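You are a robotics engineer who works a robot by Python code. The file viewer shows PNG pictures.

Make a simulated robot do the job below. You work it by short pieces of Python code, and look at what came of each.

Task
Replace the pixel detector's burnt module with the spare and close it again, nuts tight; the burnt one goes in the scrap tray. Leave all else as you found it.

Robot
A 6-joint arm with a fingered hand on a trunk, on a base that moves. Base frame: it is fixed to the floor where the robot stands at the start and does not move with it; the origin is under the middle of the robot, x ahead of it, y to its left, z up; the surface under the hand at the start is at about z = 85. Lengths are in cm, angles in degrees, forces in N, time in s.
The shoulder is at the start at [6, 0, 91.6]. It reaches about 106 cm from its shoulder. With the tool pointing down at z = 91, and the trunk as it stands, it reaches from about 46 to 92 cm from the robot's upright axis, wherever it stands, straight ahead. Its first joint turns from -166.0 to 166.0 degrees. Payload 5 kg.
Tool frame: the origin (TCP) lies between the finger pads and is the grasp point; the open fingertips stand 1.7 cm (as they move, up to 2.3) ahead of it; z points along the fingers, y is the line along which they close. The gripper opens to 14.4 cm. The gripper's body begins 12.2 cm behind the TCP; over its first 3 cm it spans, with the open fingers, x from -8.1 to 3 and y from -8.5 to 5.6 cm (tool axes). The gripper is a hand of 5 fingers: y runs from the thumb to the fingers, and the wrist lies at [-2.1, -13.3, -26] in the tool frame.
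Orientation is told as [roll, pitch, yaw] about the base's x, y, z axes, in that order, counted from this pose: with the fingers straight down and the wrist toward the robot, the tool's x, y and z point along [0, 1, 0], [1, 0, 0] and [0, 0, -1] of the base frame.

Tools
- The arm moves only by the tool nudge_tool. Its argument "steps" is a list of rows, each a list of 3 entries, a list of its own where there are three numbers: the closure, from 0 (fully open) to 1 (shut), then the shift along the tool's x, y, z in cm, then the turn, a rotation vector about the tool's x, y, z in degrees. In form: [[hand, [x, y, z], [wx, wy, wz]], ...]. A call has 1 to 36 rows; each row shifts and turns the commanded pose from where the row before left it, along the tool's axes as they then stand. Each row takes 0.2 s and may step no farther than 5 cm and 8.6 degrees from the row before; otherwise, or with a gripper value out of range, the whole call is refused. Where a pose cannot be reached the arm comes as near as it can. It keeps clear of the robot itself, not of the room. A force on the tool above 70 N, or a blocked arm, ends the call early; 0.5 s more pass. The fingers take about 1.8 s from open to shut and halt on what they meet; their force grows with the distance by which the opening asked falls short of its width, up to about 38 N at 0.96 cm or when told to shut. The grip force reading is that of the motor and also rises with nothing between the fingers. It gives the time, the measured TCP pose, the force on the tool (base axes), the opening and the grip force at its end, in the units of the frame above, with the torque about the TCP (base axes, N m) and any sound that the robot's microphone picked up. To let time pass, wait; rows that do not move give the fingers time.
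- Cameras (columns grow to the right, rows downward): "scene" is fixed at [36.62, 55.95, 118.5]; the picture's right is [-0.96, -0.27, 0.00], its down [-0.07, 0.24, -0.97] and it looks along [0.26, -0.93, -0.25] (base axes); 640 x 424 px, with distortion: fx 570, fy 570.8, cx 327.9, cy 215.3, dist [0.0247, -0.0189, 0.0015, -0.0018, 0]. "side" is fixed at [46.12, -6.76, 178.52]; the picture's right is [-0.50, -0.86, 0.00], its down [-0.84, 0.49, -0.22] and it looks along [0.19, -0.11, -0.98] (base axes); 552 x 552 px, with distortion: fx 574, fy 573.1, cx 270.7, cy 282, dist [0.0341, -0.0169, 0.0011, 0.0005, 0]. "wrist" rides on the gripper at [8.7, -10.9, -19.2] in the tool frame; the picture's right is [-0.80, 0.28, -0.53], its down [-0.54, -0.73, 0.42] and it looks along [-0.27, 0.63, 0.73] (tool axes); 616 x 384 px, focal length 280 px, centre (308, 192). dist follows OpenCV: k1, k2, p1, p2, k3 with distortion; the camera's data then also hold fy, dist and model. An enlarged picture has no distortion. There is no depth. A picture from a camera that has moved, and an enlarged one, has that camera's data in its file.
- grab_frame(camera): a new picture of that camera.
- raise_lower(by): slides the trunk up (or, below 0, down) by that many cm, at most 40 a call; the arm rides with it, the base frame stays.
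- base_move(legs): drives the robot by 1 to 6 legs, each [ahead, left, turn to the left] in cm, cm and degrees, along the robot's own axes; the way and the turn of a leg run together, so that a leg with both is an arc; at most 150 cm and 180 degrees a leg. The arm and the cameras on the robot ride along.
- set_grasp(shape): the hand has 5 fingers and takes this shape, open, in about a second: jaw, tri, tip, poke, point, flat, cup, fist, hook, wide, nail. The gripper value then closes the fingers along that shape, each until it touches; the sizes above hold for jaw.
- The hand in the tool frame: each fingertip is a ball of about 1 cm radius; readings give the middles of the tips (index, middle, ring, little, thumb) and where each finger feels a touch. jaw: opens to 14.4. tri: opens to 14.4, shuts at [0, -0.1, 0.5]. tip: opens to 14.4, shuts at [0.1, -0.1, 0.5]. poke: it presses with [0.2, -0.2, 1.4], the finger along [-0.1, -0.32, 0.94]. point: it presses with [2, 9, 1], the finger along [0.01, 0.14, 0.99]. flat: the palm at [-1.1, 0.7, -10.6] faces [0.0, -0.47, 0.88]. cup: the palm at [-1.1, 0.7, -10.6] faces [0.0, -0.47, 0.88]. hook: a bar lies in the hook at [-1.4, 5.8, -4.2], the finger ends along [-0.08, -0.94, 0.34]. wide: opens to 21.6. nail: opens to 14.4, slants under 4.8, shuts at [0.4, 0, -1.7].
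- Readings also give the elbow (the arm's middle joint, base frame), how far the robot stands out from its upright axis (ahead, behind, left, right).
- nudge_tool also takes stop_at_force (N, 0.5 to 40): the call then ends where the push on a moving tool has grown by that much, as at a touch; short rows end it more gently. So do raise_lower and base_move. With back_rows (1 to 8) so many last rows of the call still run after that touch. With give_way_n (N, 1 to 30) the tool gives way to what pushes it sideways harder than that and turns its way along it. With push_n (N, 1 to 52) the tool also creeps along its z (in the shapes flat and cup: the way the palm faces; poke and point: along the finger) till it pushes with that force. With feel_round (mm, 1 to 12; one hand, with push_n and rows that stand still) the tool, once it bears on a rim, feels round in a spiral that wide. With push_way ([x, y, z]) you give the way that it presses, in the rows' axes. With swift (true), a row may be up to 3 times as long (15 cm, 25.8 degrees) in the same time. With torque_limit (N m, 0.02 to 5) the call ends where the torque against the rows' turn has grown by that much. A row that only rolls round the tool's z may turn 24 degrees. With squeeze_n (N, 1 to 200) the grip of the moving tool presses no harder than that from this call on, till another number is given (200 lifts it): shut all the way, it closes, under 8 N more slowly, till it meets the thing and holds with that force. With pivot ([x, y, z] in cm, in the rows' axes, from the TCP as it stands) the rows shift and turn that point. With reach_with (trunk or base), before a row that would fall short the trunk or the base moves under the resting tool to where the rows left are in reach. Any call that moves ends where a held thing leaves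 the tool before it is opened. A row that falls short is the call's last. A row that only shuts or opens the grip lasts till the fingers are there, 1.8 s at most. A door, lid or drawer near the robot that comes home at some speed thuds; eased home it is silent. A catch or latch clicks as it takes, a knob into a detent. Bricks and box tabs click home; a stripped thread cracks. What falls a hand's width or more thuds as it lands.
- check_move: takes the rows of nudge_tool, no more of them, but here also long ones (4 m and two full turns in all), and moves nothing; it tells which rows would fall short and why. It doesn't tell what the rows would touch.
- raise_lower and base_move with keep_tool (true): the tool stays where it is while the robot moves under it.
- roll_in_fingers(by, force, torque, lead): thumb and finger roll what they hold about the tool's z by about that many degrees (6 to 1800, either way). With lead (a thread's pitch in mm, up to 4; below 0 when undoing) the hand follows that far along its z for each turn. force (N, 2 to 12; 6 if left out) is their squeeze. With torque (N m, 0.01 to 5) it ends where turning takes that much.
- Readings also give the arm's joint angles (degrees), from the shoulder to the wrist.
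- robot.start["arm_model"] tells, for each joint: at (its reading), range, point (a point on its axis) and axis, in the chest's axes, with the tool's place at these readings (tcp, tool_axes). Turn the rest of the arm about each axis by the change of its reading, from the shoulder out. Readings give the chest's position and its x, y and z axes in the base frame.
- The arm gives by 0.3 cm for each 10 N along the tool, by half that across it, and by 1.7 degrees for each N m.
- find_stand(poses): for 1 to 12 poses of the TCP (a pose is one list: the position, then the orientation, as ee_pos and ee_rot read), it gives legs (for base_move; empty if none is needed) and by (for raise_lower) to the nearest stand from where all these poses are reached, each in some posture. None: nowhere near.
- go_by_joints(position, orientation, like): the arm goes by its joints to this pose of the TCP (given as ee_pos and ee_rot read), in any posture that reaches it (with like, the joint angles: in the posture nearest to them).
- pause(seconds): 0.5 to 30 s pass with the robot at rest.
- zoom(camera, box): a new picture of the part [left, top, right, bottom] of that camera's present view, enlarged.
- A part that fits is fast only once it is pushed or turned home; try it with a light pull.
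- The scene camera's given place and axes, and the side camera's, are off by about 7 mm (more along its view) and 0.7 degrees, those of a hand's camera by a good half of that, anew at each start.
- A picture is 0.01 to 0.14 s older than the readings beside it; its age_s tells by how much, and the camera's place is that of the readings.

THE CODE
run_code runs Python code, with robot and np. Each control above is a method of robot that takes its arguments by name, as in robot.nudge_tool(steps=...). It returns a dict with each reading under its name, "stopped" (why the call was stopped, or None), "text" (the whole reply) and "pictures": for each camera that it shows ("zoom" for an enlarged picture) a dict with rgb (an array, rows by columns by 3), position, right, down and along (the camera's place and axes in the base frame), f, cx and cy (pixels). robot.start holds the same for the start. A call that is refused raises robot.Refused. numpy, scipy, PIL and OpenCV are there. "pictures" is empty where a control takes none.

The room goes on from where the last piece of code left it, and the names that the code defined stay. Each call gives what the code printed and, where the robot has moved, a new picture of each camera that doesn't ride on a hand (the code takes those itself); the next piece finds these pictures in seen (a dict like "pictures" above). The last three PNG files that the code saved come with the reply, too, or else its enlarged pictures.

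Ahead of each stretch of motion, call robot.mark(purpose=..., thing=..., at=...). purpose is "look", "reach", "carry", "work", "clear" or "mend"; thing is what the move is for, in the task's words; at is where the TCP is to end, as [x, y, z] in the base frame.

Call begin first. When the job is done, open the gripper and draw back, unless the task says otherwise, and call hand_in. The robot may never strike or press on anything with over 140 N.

Request:
begin()

```text
The code runs in /workdir/runs/start0.
clock: 0.0
ee_pos: [40.8, -20.29, 100.52]
ee_rot: [0.1, 0.0, 0.0]
force: [0.2, -0.1, -0.4]
torque: [-0.01, 0.01, 0.02]
opening: 14.39
grip_force: 0.1
shape: jaw
fingertips: [[0.94, 8.09, 0.49], [-1.53, 8.19, 0.65], [-3.88, 8.33, 0.01], [-6.1, 7.99, -2.57], [0.06, -8.31, 0.28]]
joint angles: [46.2, -23.0, 0.0, 117.2, 9.4, 72.6, -75.0]
elbow: [-1.21, 7.48, 125.68]
trunk travel left (down, up): [-32.5, 26.5]
robot x, y, heading: [0.21, 0.17, 0.1]
stands out: [51.6, 31.9, 31.9, 31.9]
chest position: [0.04, 0.01, 91.59]
chest axes: [[1.0, 0.0, -0.0001], [0.0, 1.0, -0.0001], [0.0001, 0.0001, 1.0]]
at 0 s; pictures: scene, side
```

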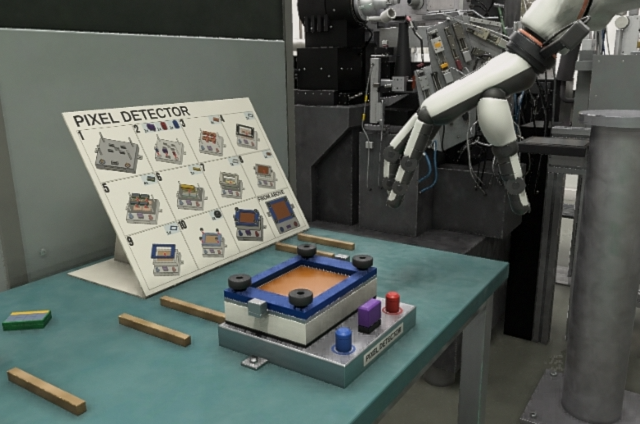

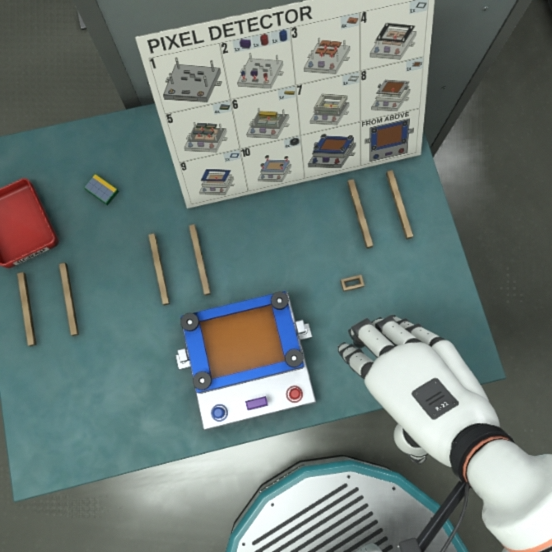

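```python
from PIL import Image
import json
print({k:(v if k not in('pictures',) else list(v)) for k,v in robot.start.items() if k!='text'})
def sv(r,name,cam=None):
    p=r['pictures']; k=cam or list(p)[0]
    Image.fromarray(p[k]['rgb']).save(name); return p[k]
r=robot.zoom(camera='side',box=[130,0,440,210]); z=sv(r,'a.png'); print(r['text'],z['rgb'].shape)
r=robot.zoom(camera='scene',box=[55,85,320,300]); sv(r,'b.png')
r=robot.zoom(camera='scene',box=[200,225,430,395]); sv(r,'c.png')
```

```text
{'stopped': None, 'clock': 0.0, 'ee_pos': [40.8, -20.29, 100.52], 'ee_rot': [0.1, 0.0, 0.0], 'force': [0.2, -0.1, -0.4], 'torque': [-0.01, 0.01, 0.02], 'opening': 14.39, 'grip_force': 0.1, 'shape': 'jaw', 'fingertips': [[0.94, 8.09, 0.49], [-1.53, 8.19, 0.65], [-3.88, 8.33, 0.01], [-6.1, 7.99, -2.57], [0.06, -8.31, 0.28]], 'joint angles': [46.2, -23.0, 0.0, 117.2, 9.4, 72.6, -75.0], 'elbow': [-1.21, 7.48, 125.68], 'trunk travel left (down, up)': [-32.5, 26.5], 'robot x, y, heading': [0.21, 0.17, 0.1], 'stands out': [51.6, 31.9, 31.9, 31.9], 'chest position': [0.04, 0.01, 91.59], 'chest axes': [[1.0, 0.0, -0.0001], [0.0, 1.0, -0.0001], [0.0001, 0.0001, 1.0]], 'pictures': ['scene', 'wrist', 'side'], 'arm_model': {'at': [46.17, -22.98, 0.0, 117.24, 9.4, 72.56, -74.99], 'range': [[-164.0, 164.0], [-84.0, 118.0], [0.0, 0.0], [2.0, 147.0], [-164.0, 164.0], [-164.0, 164.0], [-172.0, 172.0]], 'point': [[5.99, 0.0, -17.14], [5.99, -0.01, 0.02], [3.12, 2.98, 9.79], [-1.08, 7.35, 34.12], [8.19, -2.3, 37.05], [27.46, -22.37, 34.98], [31.67, -22.37, 29.39]], 'axis': [[0.0001, 0.0001, -1.0], [0.7213, 0.6926, 0.0001], [0.0, 0.0, 0.0], [0.7213, 0.6926, 0.0001], [0.6907, -0.7193, -0.0742], [0.969, 0.2243, 0.104], [0.6019, 0.0001, -0.7986]], 'slides': [False, False, False, False, False, False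, False], 'tcp': [40.79, -20.23, 8.96], 'tool_axes': [[0.0, 1.0, 0.0001], [1.0, 0.0, 0.0001], [0.0001, 0.0001, -1.0]]}}
1.79 times; it has an f, cx and cy of its own (552, 552, 3)
at 0 s; pictures: a.png, b.png, c.png
```

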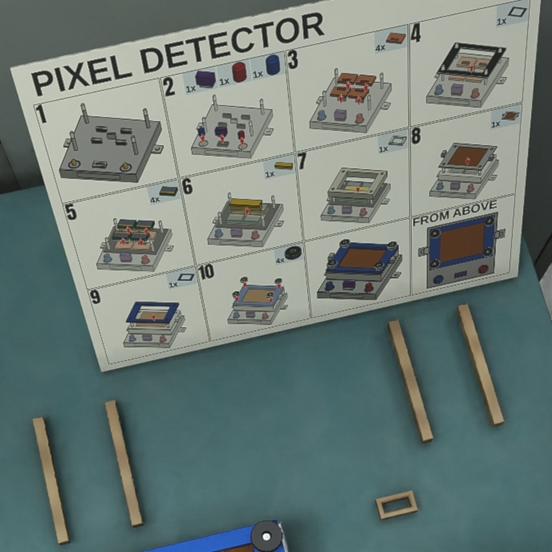

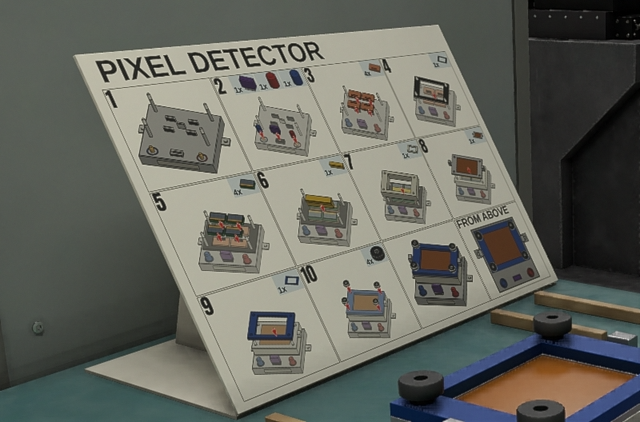

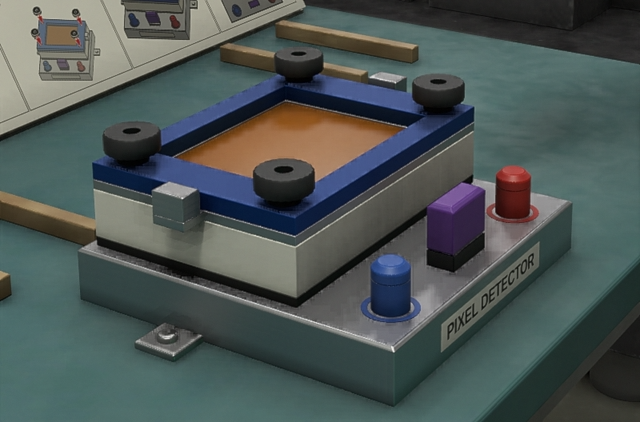

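```python
def zs(cam,box,name):
    r=robot.zoom(camera=cam,box=box); p=r['pictures']['zoom']; Image.fromarray(p['rgb']).save(name); return p
def mont(ps,name,cols=2):
    ims=[p['rgb'] if isinstance(p,dict) else p for p in ps]
    h=max(i.shape[0] for i in ims); w=max(i.shape[1] for i in ims)
    rows=(len(ims)+cols-1)//cols
    M=np.zeros((h*rows,w*cols,3),np.uint8)
    for k,i in enumerate(ims): M[(k//cols)*h:(k//cols)*h+i.shape[0],(k%cols)*w:(k%cols)*w+i.shape[1]]=i
    Image.fromarray(M).save(name)
def Z(cam,box): return robot.zoom(camera=cam,box=box)['pictures']['zoom']
mont([Z('side',b) for b in ([150,40,230,120],[220,25,300,105],[290,10,370,90],[355,0,435,80])],'a.png')
mont([Z('side',b) for b in ([165,90,245,170],[230,80,310,160],[290,65,370,145],[350,50,430,130])],'b.png')
mont([Z('side',b) for b in ([175,135,255,215],[235,125,315,205],[295,110,375,190],[350,100,430,180])],'c.png')
```

```text
at 0 s; pictures: a.png, b.png, c.png
```

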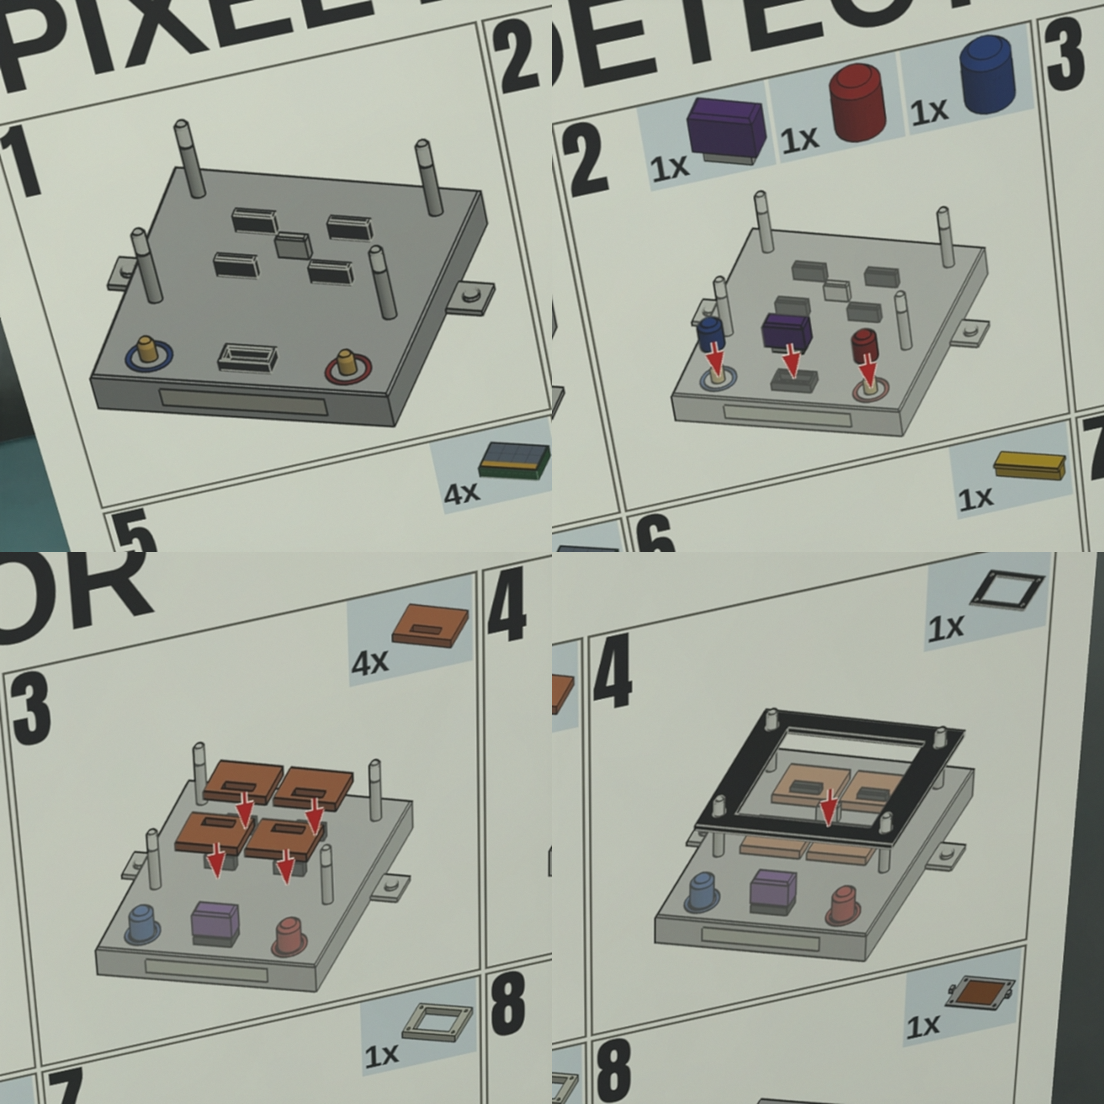

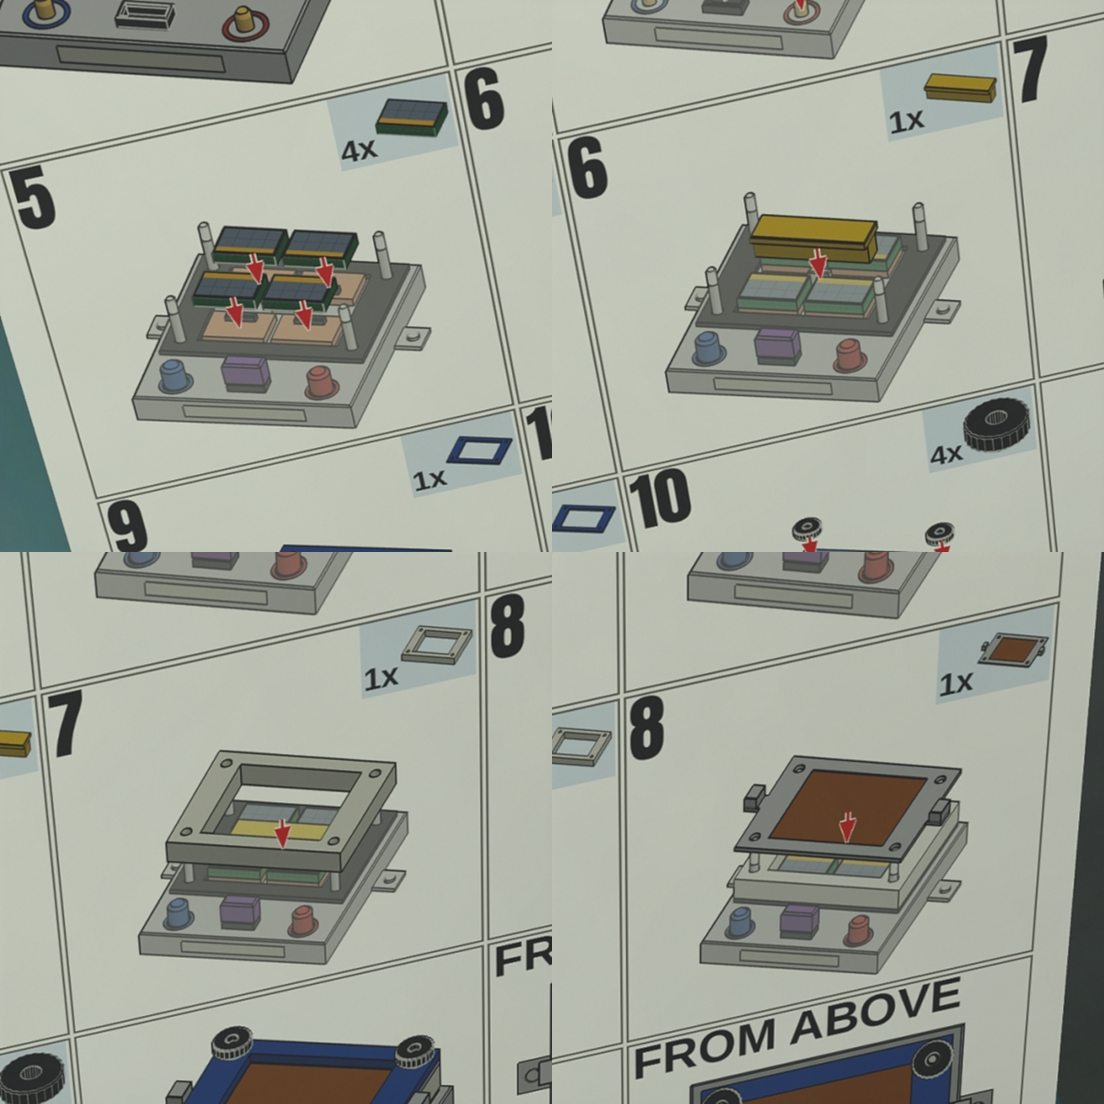

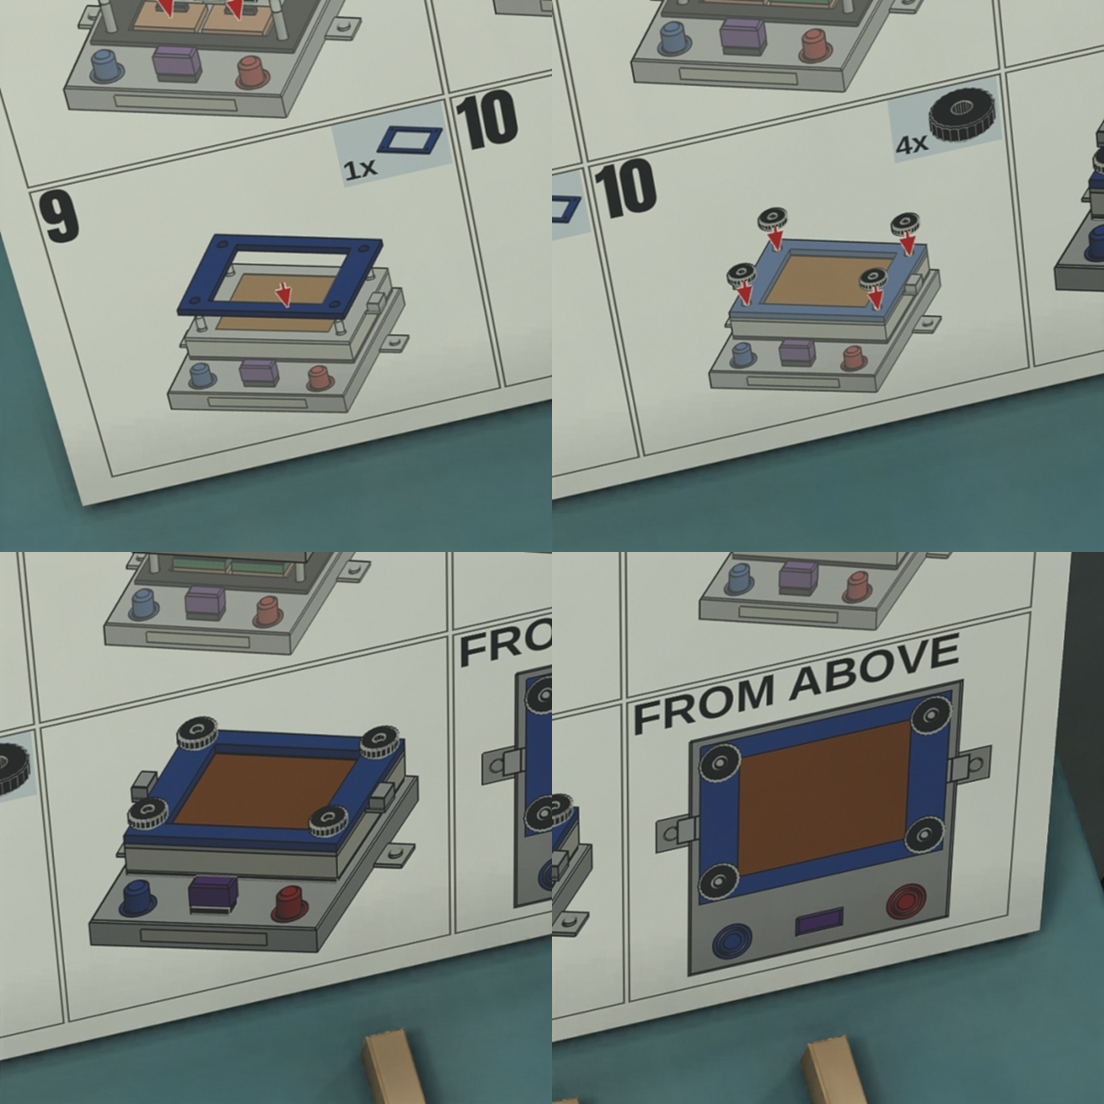

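```python
P={}
P['det']=Z('side',[165,275,325,435]); P['spare']=Z('side',[65,155,135,225]); P['tray']=Z('side',[0,170,110,280]); P['small']=Z('side',[318,250,388,320])
mont([P[k] for k in ('det','spare','tray','small')],'a.png')
P['sspare']=Z('scene',[0,290,90,350]); P['sfar']=Z('scene',[265,225,385,305]);P['sn']=Z('scene',[210,262,330,342]);P['sr']=Z('scene',[0,290,210,424])
mont([P[k] for k in ('sspare','sfar','sn','sr')],'b.png')
w=robot.grab_frame(camera='wrist')['pictures']['wrist']; Image.fromarray(w['rgb']).save('c.png')
for k in ('det','sn'): print({a:b for a,b in P[k].items() if a!='rgb'})
print({a:b for a,b in w.items() if a!='rgb'})
print({a:b for a,b in robot.start['pictures']['side'].items() if a!='rgb'})
```

```text
{'position': array([ 46.12,  -6.76, 178.52]), 'right': array([-0.5047, -0.8633,  0.    ]), 'down': array([-0.8418,  0.4921, -0.2219]), 'along': array([ 0.1916, -0.112 , -0.9751]), 'f': 1982.1, 'cx': 364.5, 'cy': 24.4, 'age_s': 0.065}
{'position': array([ 36.62,  55.95, 118.5 ]), 'right': array([-0.9625, -0.2713,  0.    ]), 'down': array([-0.0684,  0.2427, -0.9677]), 'along': array([ 0.2626, -0.9314, -0.2522]), 'f': 3018.4, 'cx': 625.7, 'cy': -246.3, 'age_s': 0.085}
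{'position': array([ 29.95, -11.37, 119.7 ]), 'right': array([ 0.2827, -0.7967,  0.5342]), 'down': array([-0.726 , -0.5417, -0.4238]), 'along': array([ 0.627 , -0.268 , -0.7315]), 'f': 279.9, 'cx': 308.0, 'cy': 192.0, 'age_s': 0.056}
{'position': array([ 46.12,  -6.76, 178.52]), 'right': array([-0.5047, -0.8633,  0.    ]), 'down': array([-0.8418,  0.4921, -0.2219]), 'along': array([ 0.1916, -0.112 , -0.9751]), 'f': 574.0, 'cx': 270.7, 'cy': 282.0, 'fy': 573.1, 'dist': array([ 0.0341, -0.0169,  0.0011,  0.0005,  0.    ]), 'model': 'radial', 'age_s': 0.065}
at 0 s; pictures: a.png, b.png, c.png
```

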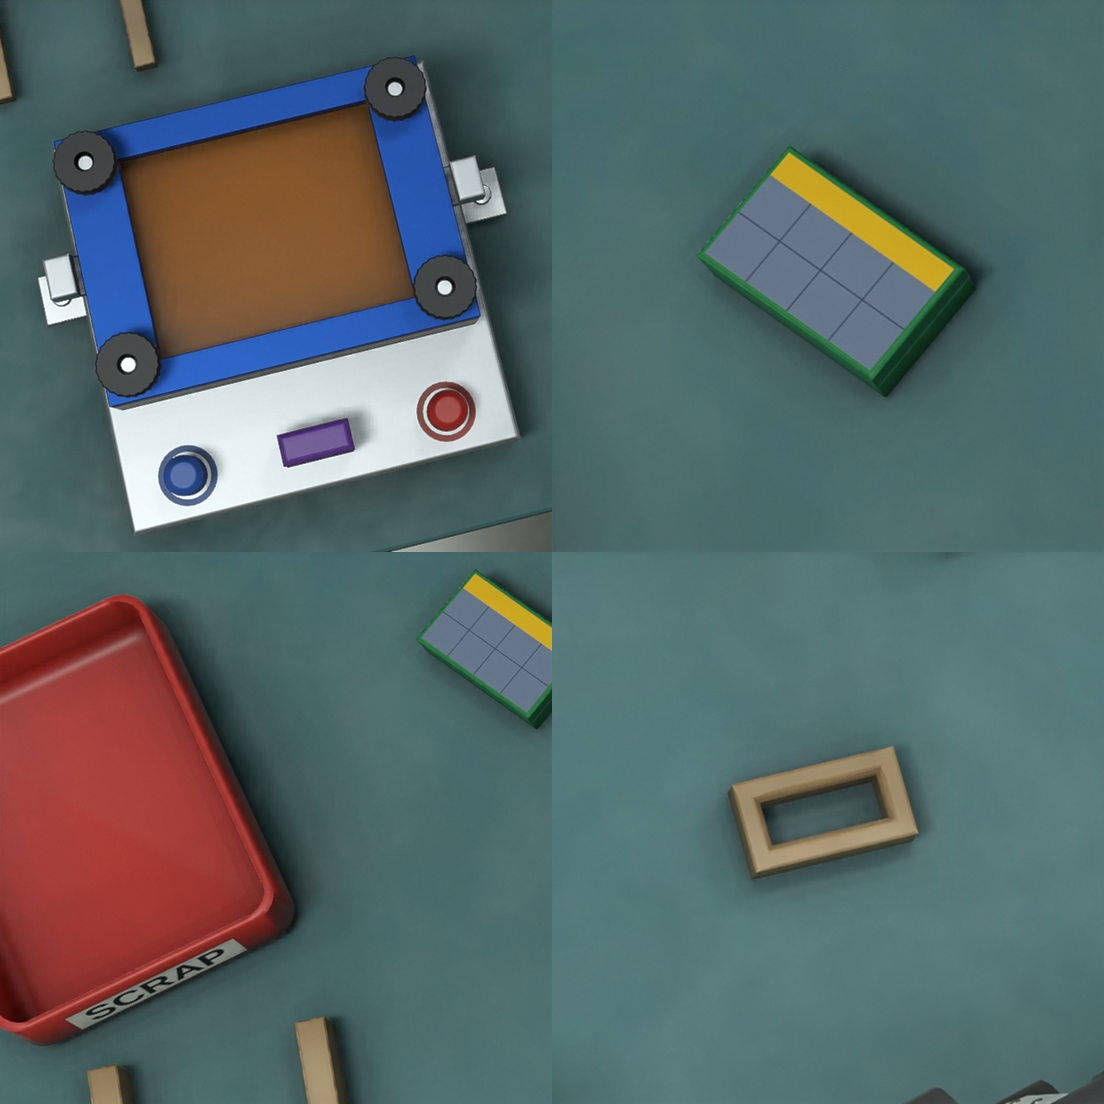

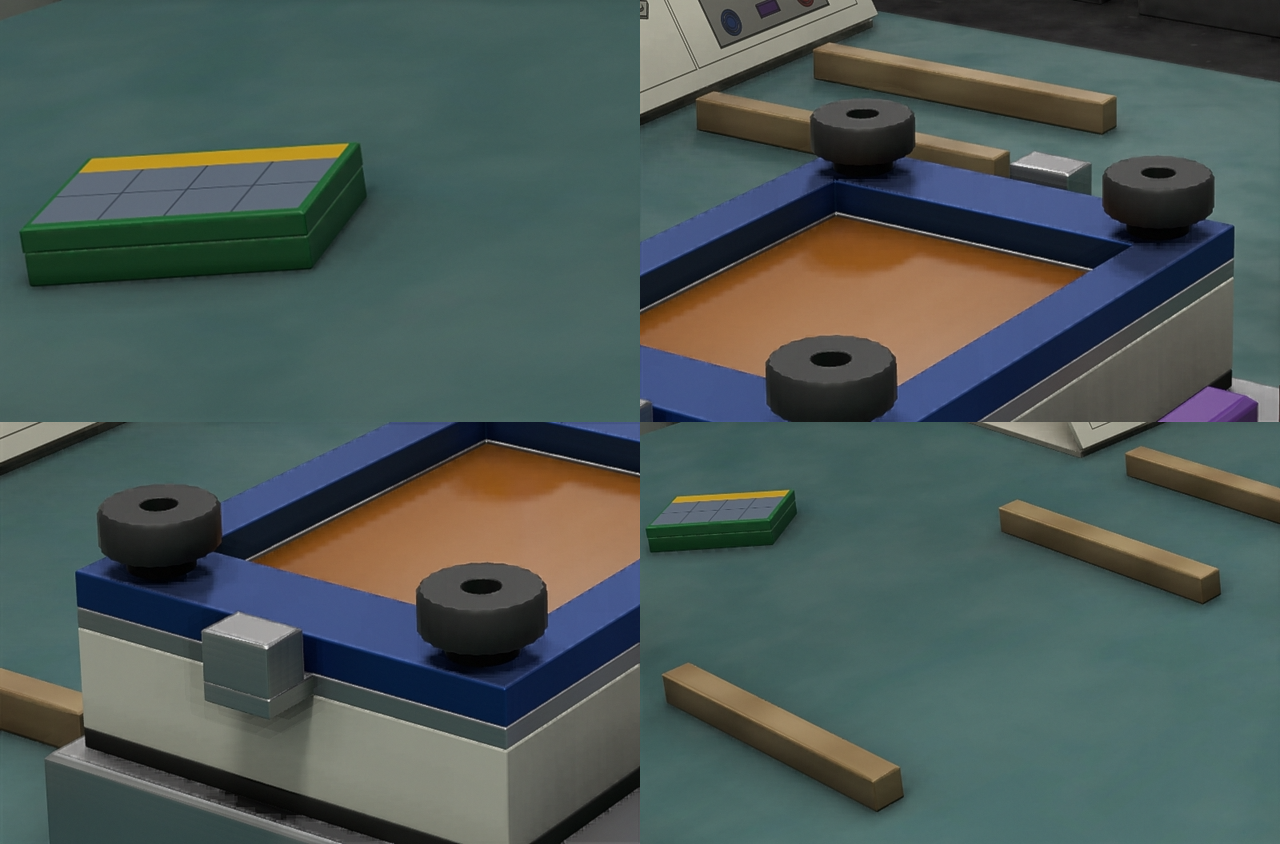

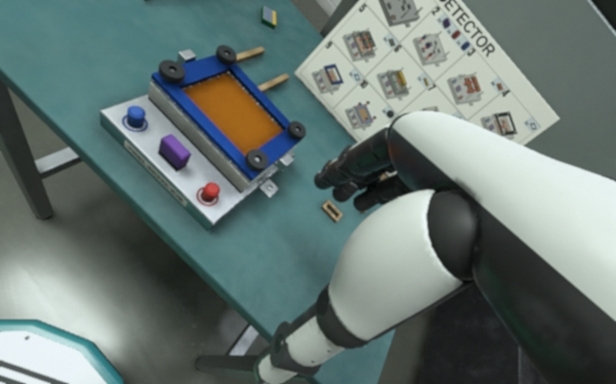

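```python
import cv2
from scipy.spatial.transform import Rotation as Rot
from scipy.optimize import least_squares
np.set_printoptions(precision=2,suppress=True,linewidth=160)
def ray(p,u,v):
    if 'dist' in p and p.get('dist') is not None:
        K=np.array([[p['f'],0,p['cx']],[0,p.get('fy',p['f']),p['cy']],[0,0,1]])
        x,y=cv2.undistortPoints(np.array([[[u,v]]],float),K,np.array(p['dist'],float))[0,0]
    else: x,y=(u-p['cx'])/p['f'],(v-p['cy'])/p['f']
    d=np.array(p['along'])+x*np.array(p['right'])+y*np.array(p['down'])
    return np.array(p['position'],float),d/np.linalg.norm(d)
def onz(p,u,v,z):
    o,d=ray(p,u,v); return o+d*(z-o[2])/d[2]
def proj(p,X):
    q=np.array(X,float)-p['position']; x,y,z=q@p['right'],q@p['down'],q@p['along']; x/=z;y/=z
    if 'dist' in p and p.get('dist') is not None:
        k1,k2,p1,p2,k3=p['dist']; r2=x*x+y*y; s=1+k1*r2+k2*r2*r2+k3*r2**3
        x,y=x*s+2*p1*x*y+p2*(r2+2*x*x),y*s+p1*(r2+2*y*y)+2*p2*x*y
    return np.array([p['cx']+p['f']*x,p['cy']+p.get('fy',p['f'])*y])
def tri(obs):
    A=np.zeros((3,3));b=np.zeros(3);rs=[ray(*o) for o in obs]
    for o,d in rs: M=np.eye(3)-np.outer(d,d);A+=M;b+=M@o
    X=np.linalg.solve(A,b); return X,[round(float(np.linalg.norm(np.cross(X-o,d))),2) for o,d in rs]
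P['sdet']=Z('scene',[200,225,430,395])
P['wdet']=Z('wrist',[90,30,320,235])
def up(p,name,s=2,grid=False):
    im=cv2.resize(p['rgb'],None,fx=s,fy=s,interpolation=cv2.INTER_CUBIC); Image.fromarray(im).save(name)
up(P['det'],'a.png');up(P['sdet'],'b.png');up(P['wdet'],'c.png')
print(P['wdet']['rgb'].shape,P['sdet']['rgb'].shape)
```

```text
(384, 616, 3) (422, 640, 3)
at 0 s; pictures: a.png, b.png, c.png
```

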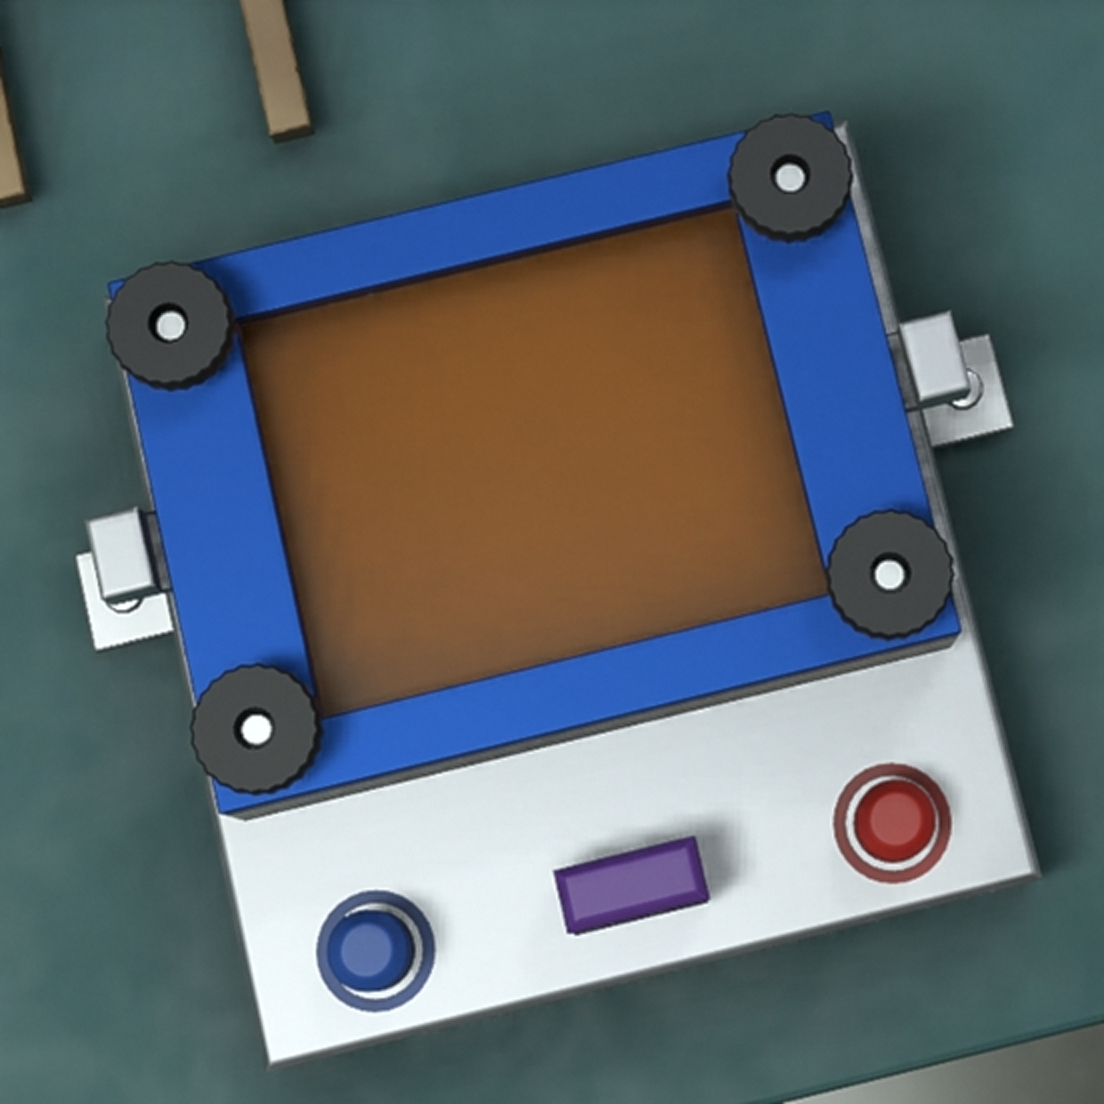

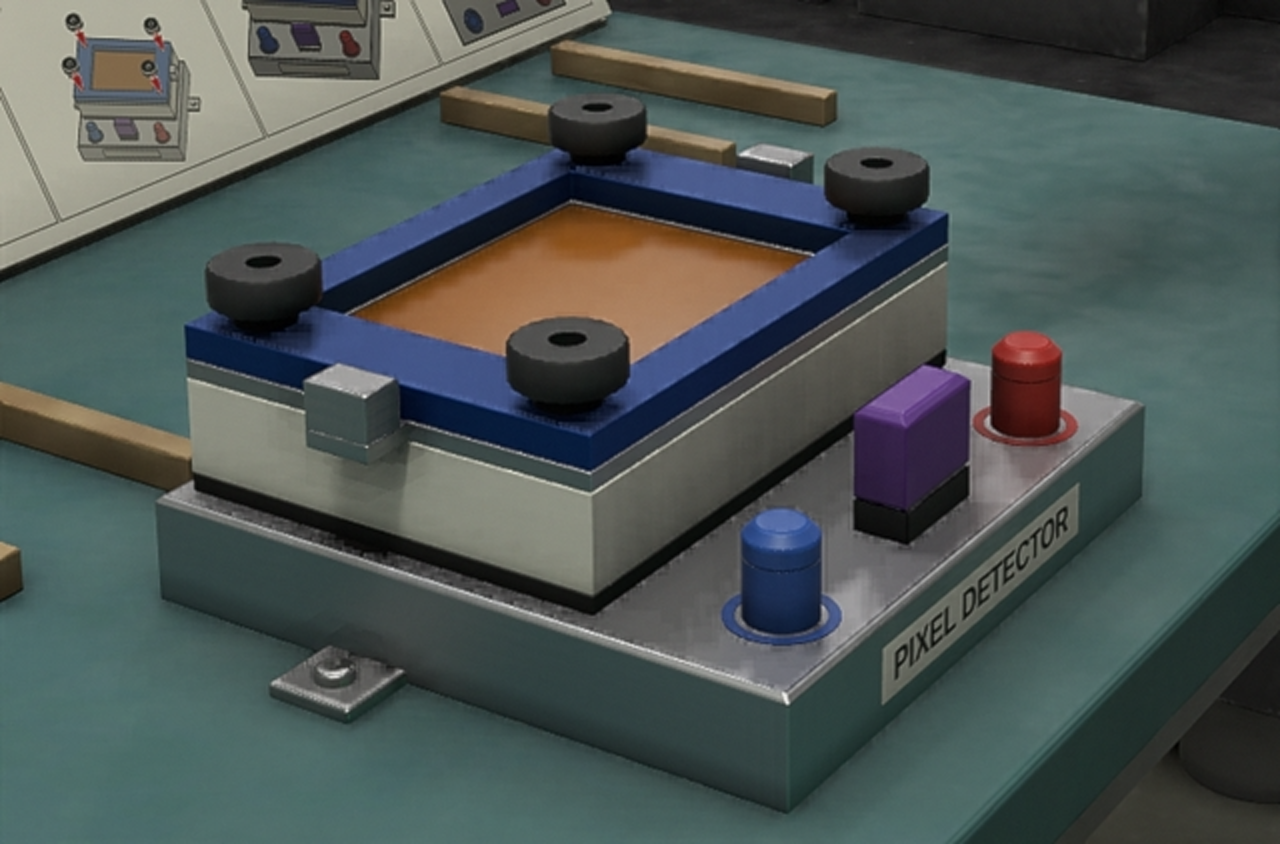

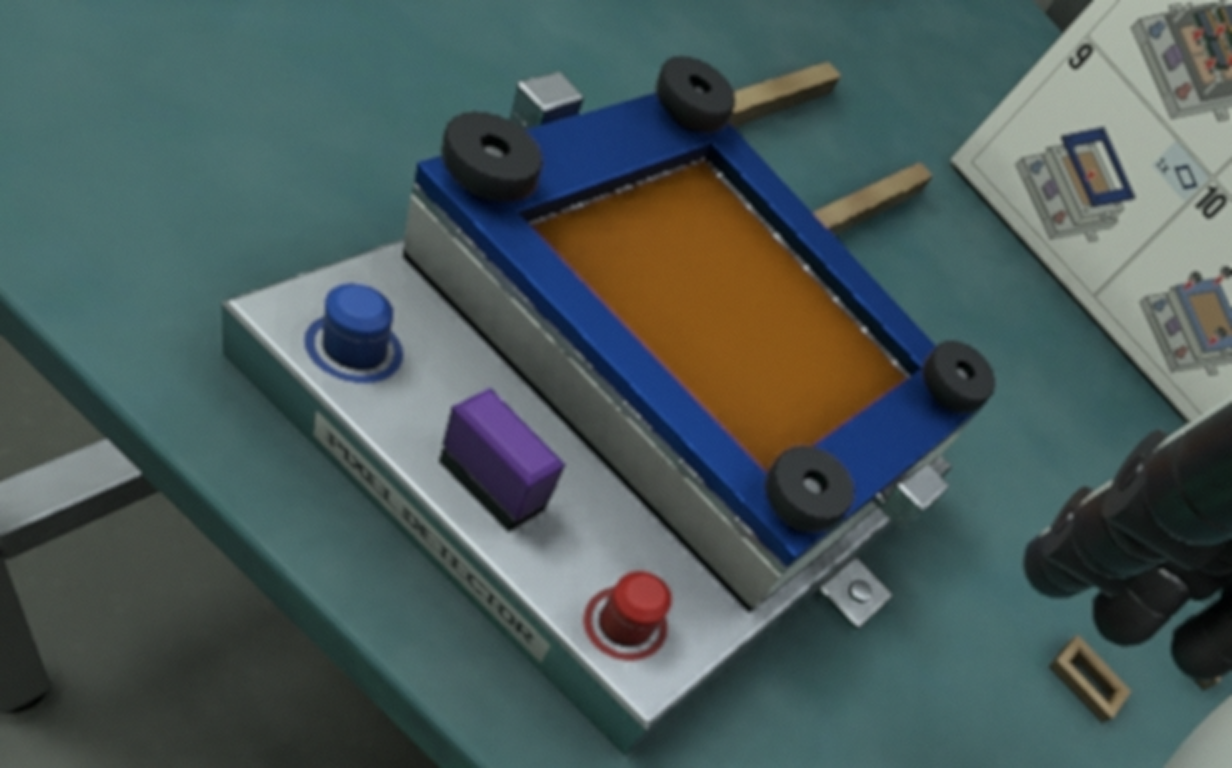

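```python
def h(u,v,s=2): return ((u+.5)/s-.5,(v+.5)/s-.5)
OB={
'nFL':[('det',255.5,727),('sdet',567,339),('wdet',493,145)],
'nFR':[('det',890,572),('sdet',876,163),('wdet',812,481)],
'nBL':[('det',168.5,323.5),('sdet',263,262),('wdet',699,85)],
'nBR':[('det',790,175),('sdet',597,107),('wdet',964,368)],
'blue':[('det',365,952),('sdet',781,519),('wdet',358,300)],
'red':[('det',897,822),('sdet',1027,340),('wdet',643,592)],
'bFL':[('det',268,1064),('sdet',787,699),('wdet',224,304)],
'bFR':[('det',1040,876),('sdet',1144,403),('wdet',645,727)],
'fFL':[('det',221,813),('sdet',591,436),('wdet',417,164)],
'fFR':[('det',960,632),('sdet',947,213)],
'fBL':[('det',108,283),('sdet',186,324)],
}
for k,o in OB.items(): print(k,*tri([(P[c],*h(u,v)) for c,u,v in o]), tri([(P[c],*h(u,v)) for c,u,v in o[:2]]))
R0=np.array([[0,1,0],[1,0,0],[0,0,-1.]]).T
def Rof(rot): return Rot.from_euler('xyz',rot,degrees=True).as_matrix()@R0
def rotof(R): return Rot.from_matrix(R@R0.T).as_euler('xyz',degrees=True)
S=robot.start
tips=[np.array(S['ee_pos'])+Rof(S['ee_rot'])@np.array(t) for t in S['fingertips']]
print(np.array(tips))
P['stip']=Z('scene',[370,140,545,230]);P['dtip']=Z('side',[330,300,420,390])
for k,n in (('stip','a.png'),('dtip','b.png')):
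    im=cv2.resize(P[k]['rgb'],None,fx=2,fy=2,interpolation=cv2.INTER_CUBIC)
    for t in tips:
        u,v=proj(P[k],t); rr=P[k]['f']/np.linalg.norm(t-P[k]['position'])*2
        cv2.circle(im,(int(2*u+.5),int(2*v+.5)),int(rr),(255,0,0),1)
    Image.fromarray(im).save(n)
```

```text
nFL [55.38 -0.25 94.27] [0.37, 0.25, 0.19] (array([55.4 , -0.4 , 94.08]), [0.28, 0.28])
nFR [ 51.37 -13.42  94.43] [0.3, 0.15, 0.2] (array([ 51.35, -13.61,  94.28]), [0.18, 0.18])
nBL [63.84 -2.77 94.29] [0.38, 0.26, 0.18] (array([63.86, -2.89, 94.11]), [0.3, 0.3])
nBR [ 59.82 -15.92  94.5 ] [0.33, 0.18, 0.22] (array([ 59.81, -16.1 ,  94.3 ]), [0.21, 0.21])
blue [50.36  0.23 90.79] [0.34, 0.22, 0.18] (array([50.34,  0.1 , 90.61]), [0.25, 0.25])
red [ 46.9  -11.09  90.91] [0.31, 0.15, 0.21] (array([ 46.85, -11.26,  90.73]), [0.19, 0.19])
bFL [49.41  3.46 88.29] [0.32, 0.2, 0.18] (array([49.4 ,  3.32, 88.1 ]), [0.23, 0.23])
bFR [ 44.24 -13.38  88.55] [0.25, 0.1, 0.23] (array([ 44.16, -13.54,  88.37]), [0.11, 0.11])
fFL [54.35  1.33 92.75] [0.35, 0.24, 0.18] (array([54.33,  1.21, 92.57]), [0.27, 0.27])
fFR [ 49.57 -14.37  92.8 ] [0.18, 0.18] (array([ 49.57, -14.37,  92.8 ]), [0.18, 0.18])
fBL [65.6  -2.11 92.64] [0.27, 0.27] (array([65.6 , -2.11, 92.64]), [0.27, 0.27])
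[[ 48.89 -19.35 100.03]
 [ 48.99 -21.82  99.87]
 [ 49.13 -24.17 100.5 ]
 [ 48.79 -26.39 103.08]
 [ 32.49 -20.23 100.24]]
at 0 s; pictures: a.png, b.png
```

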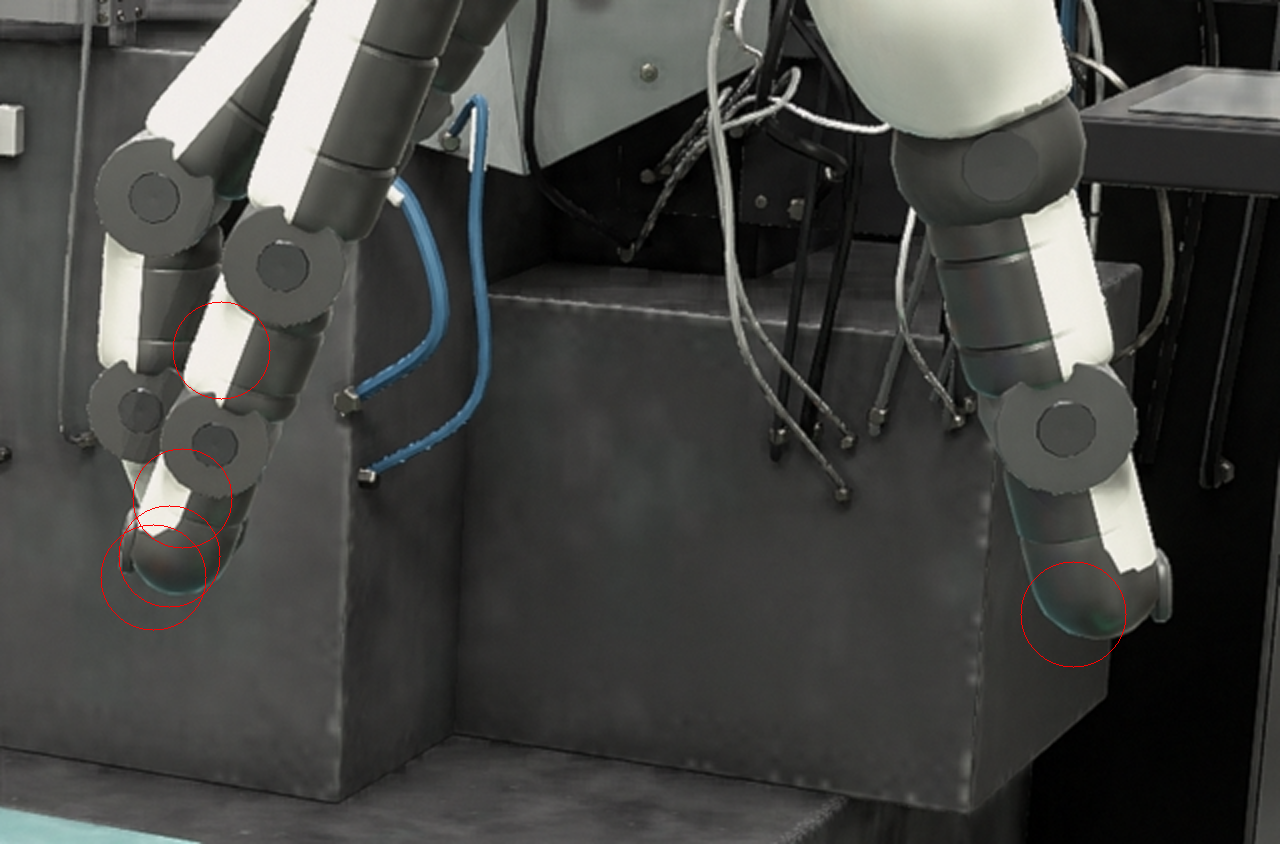

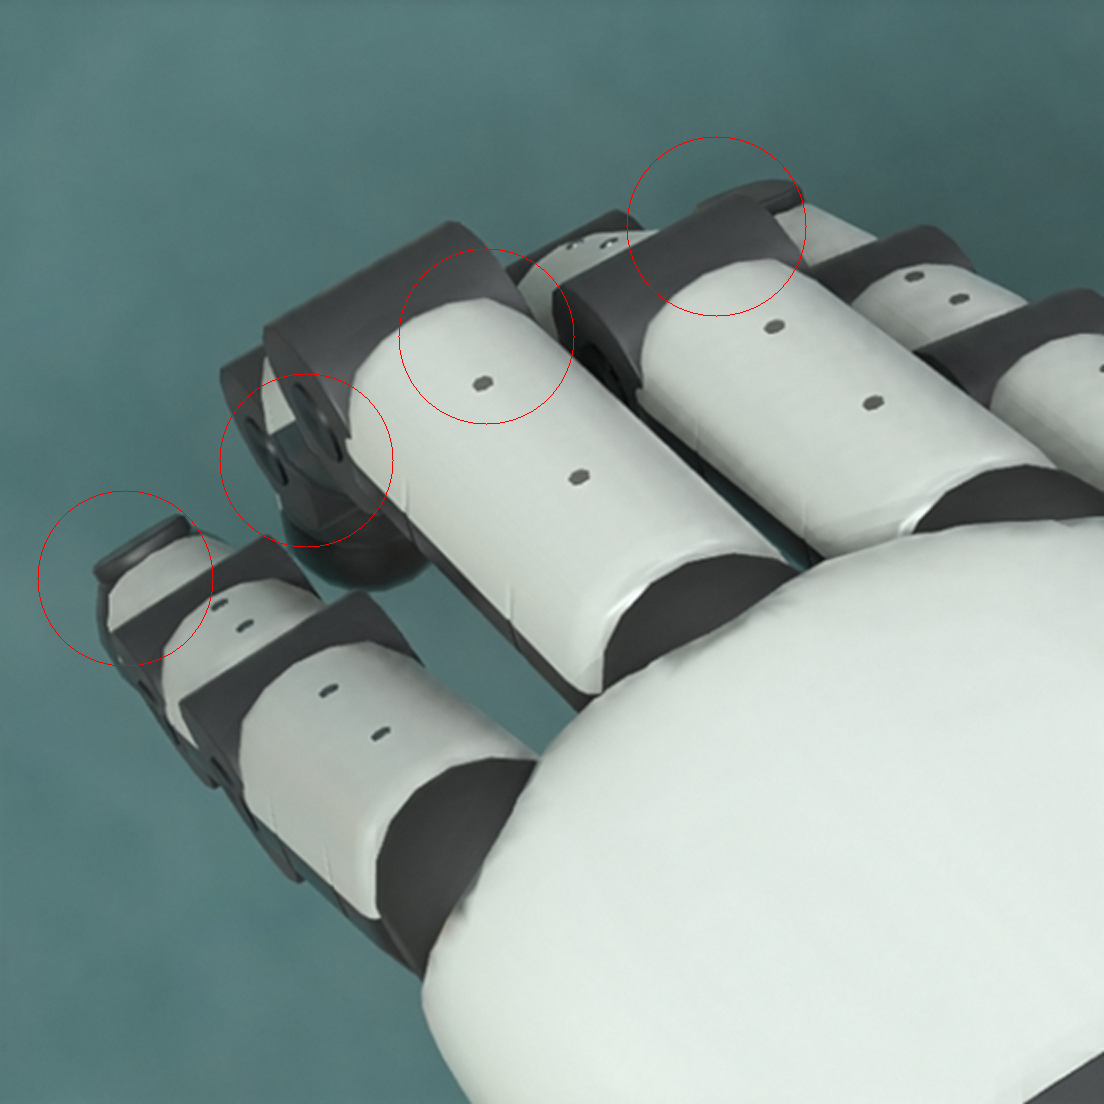

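```python
P['dL']=Z('side',[70,160,230,320]); P['dR']=Z('side',[300,140,460,300]); P['dLL']=Z('side',[0,230,130,360])
up(P['dL'],'a.png');up(P['dR'],'b.png');up(P['dLL'],'c.png')
```

```text
at 0 s; pictures: a.png, b.png, c.png
```

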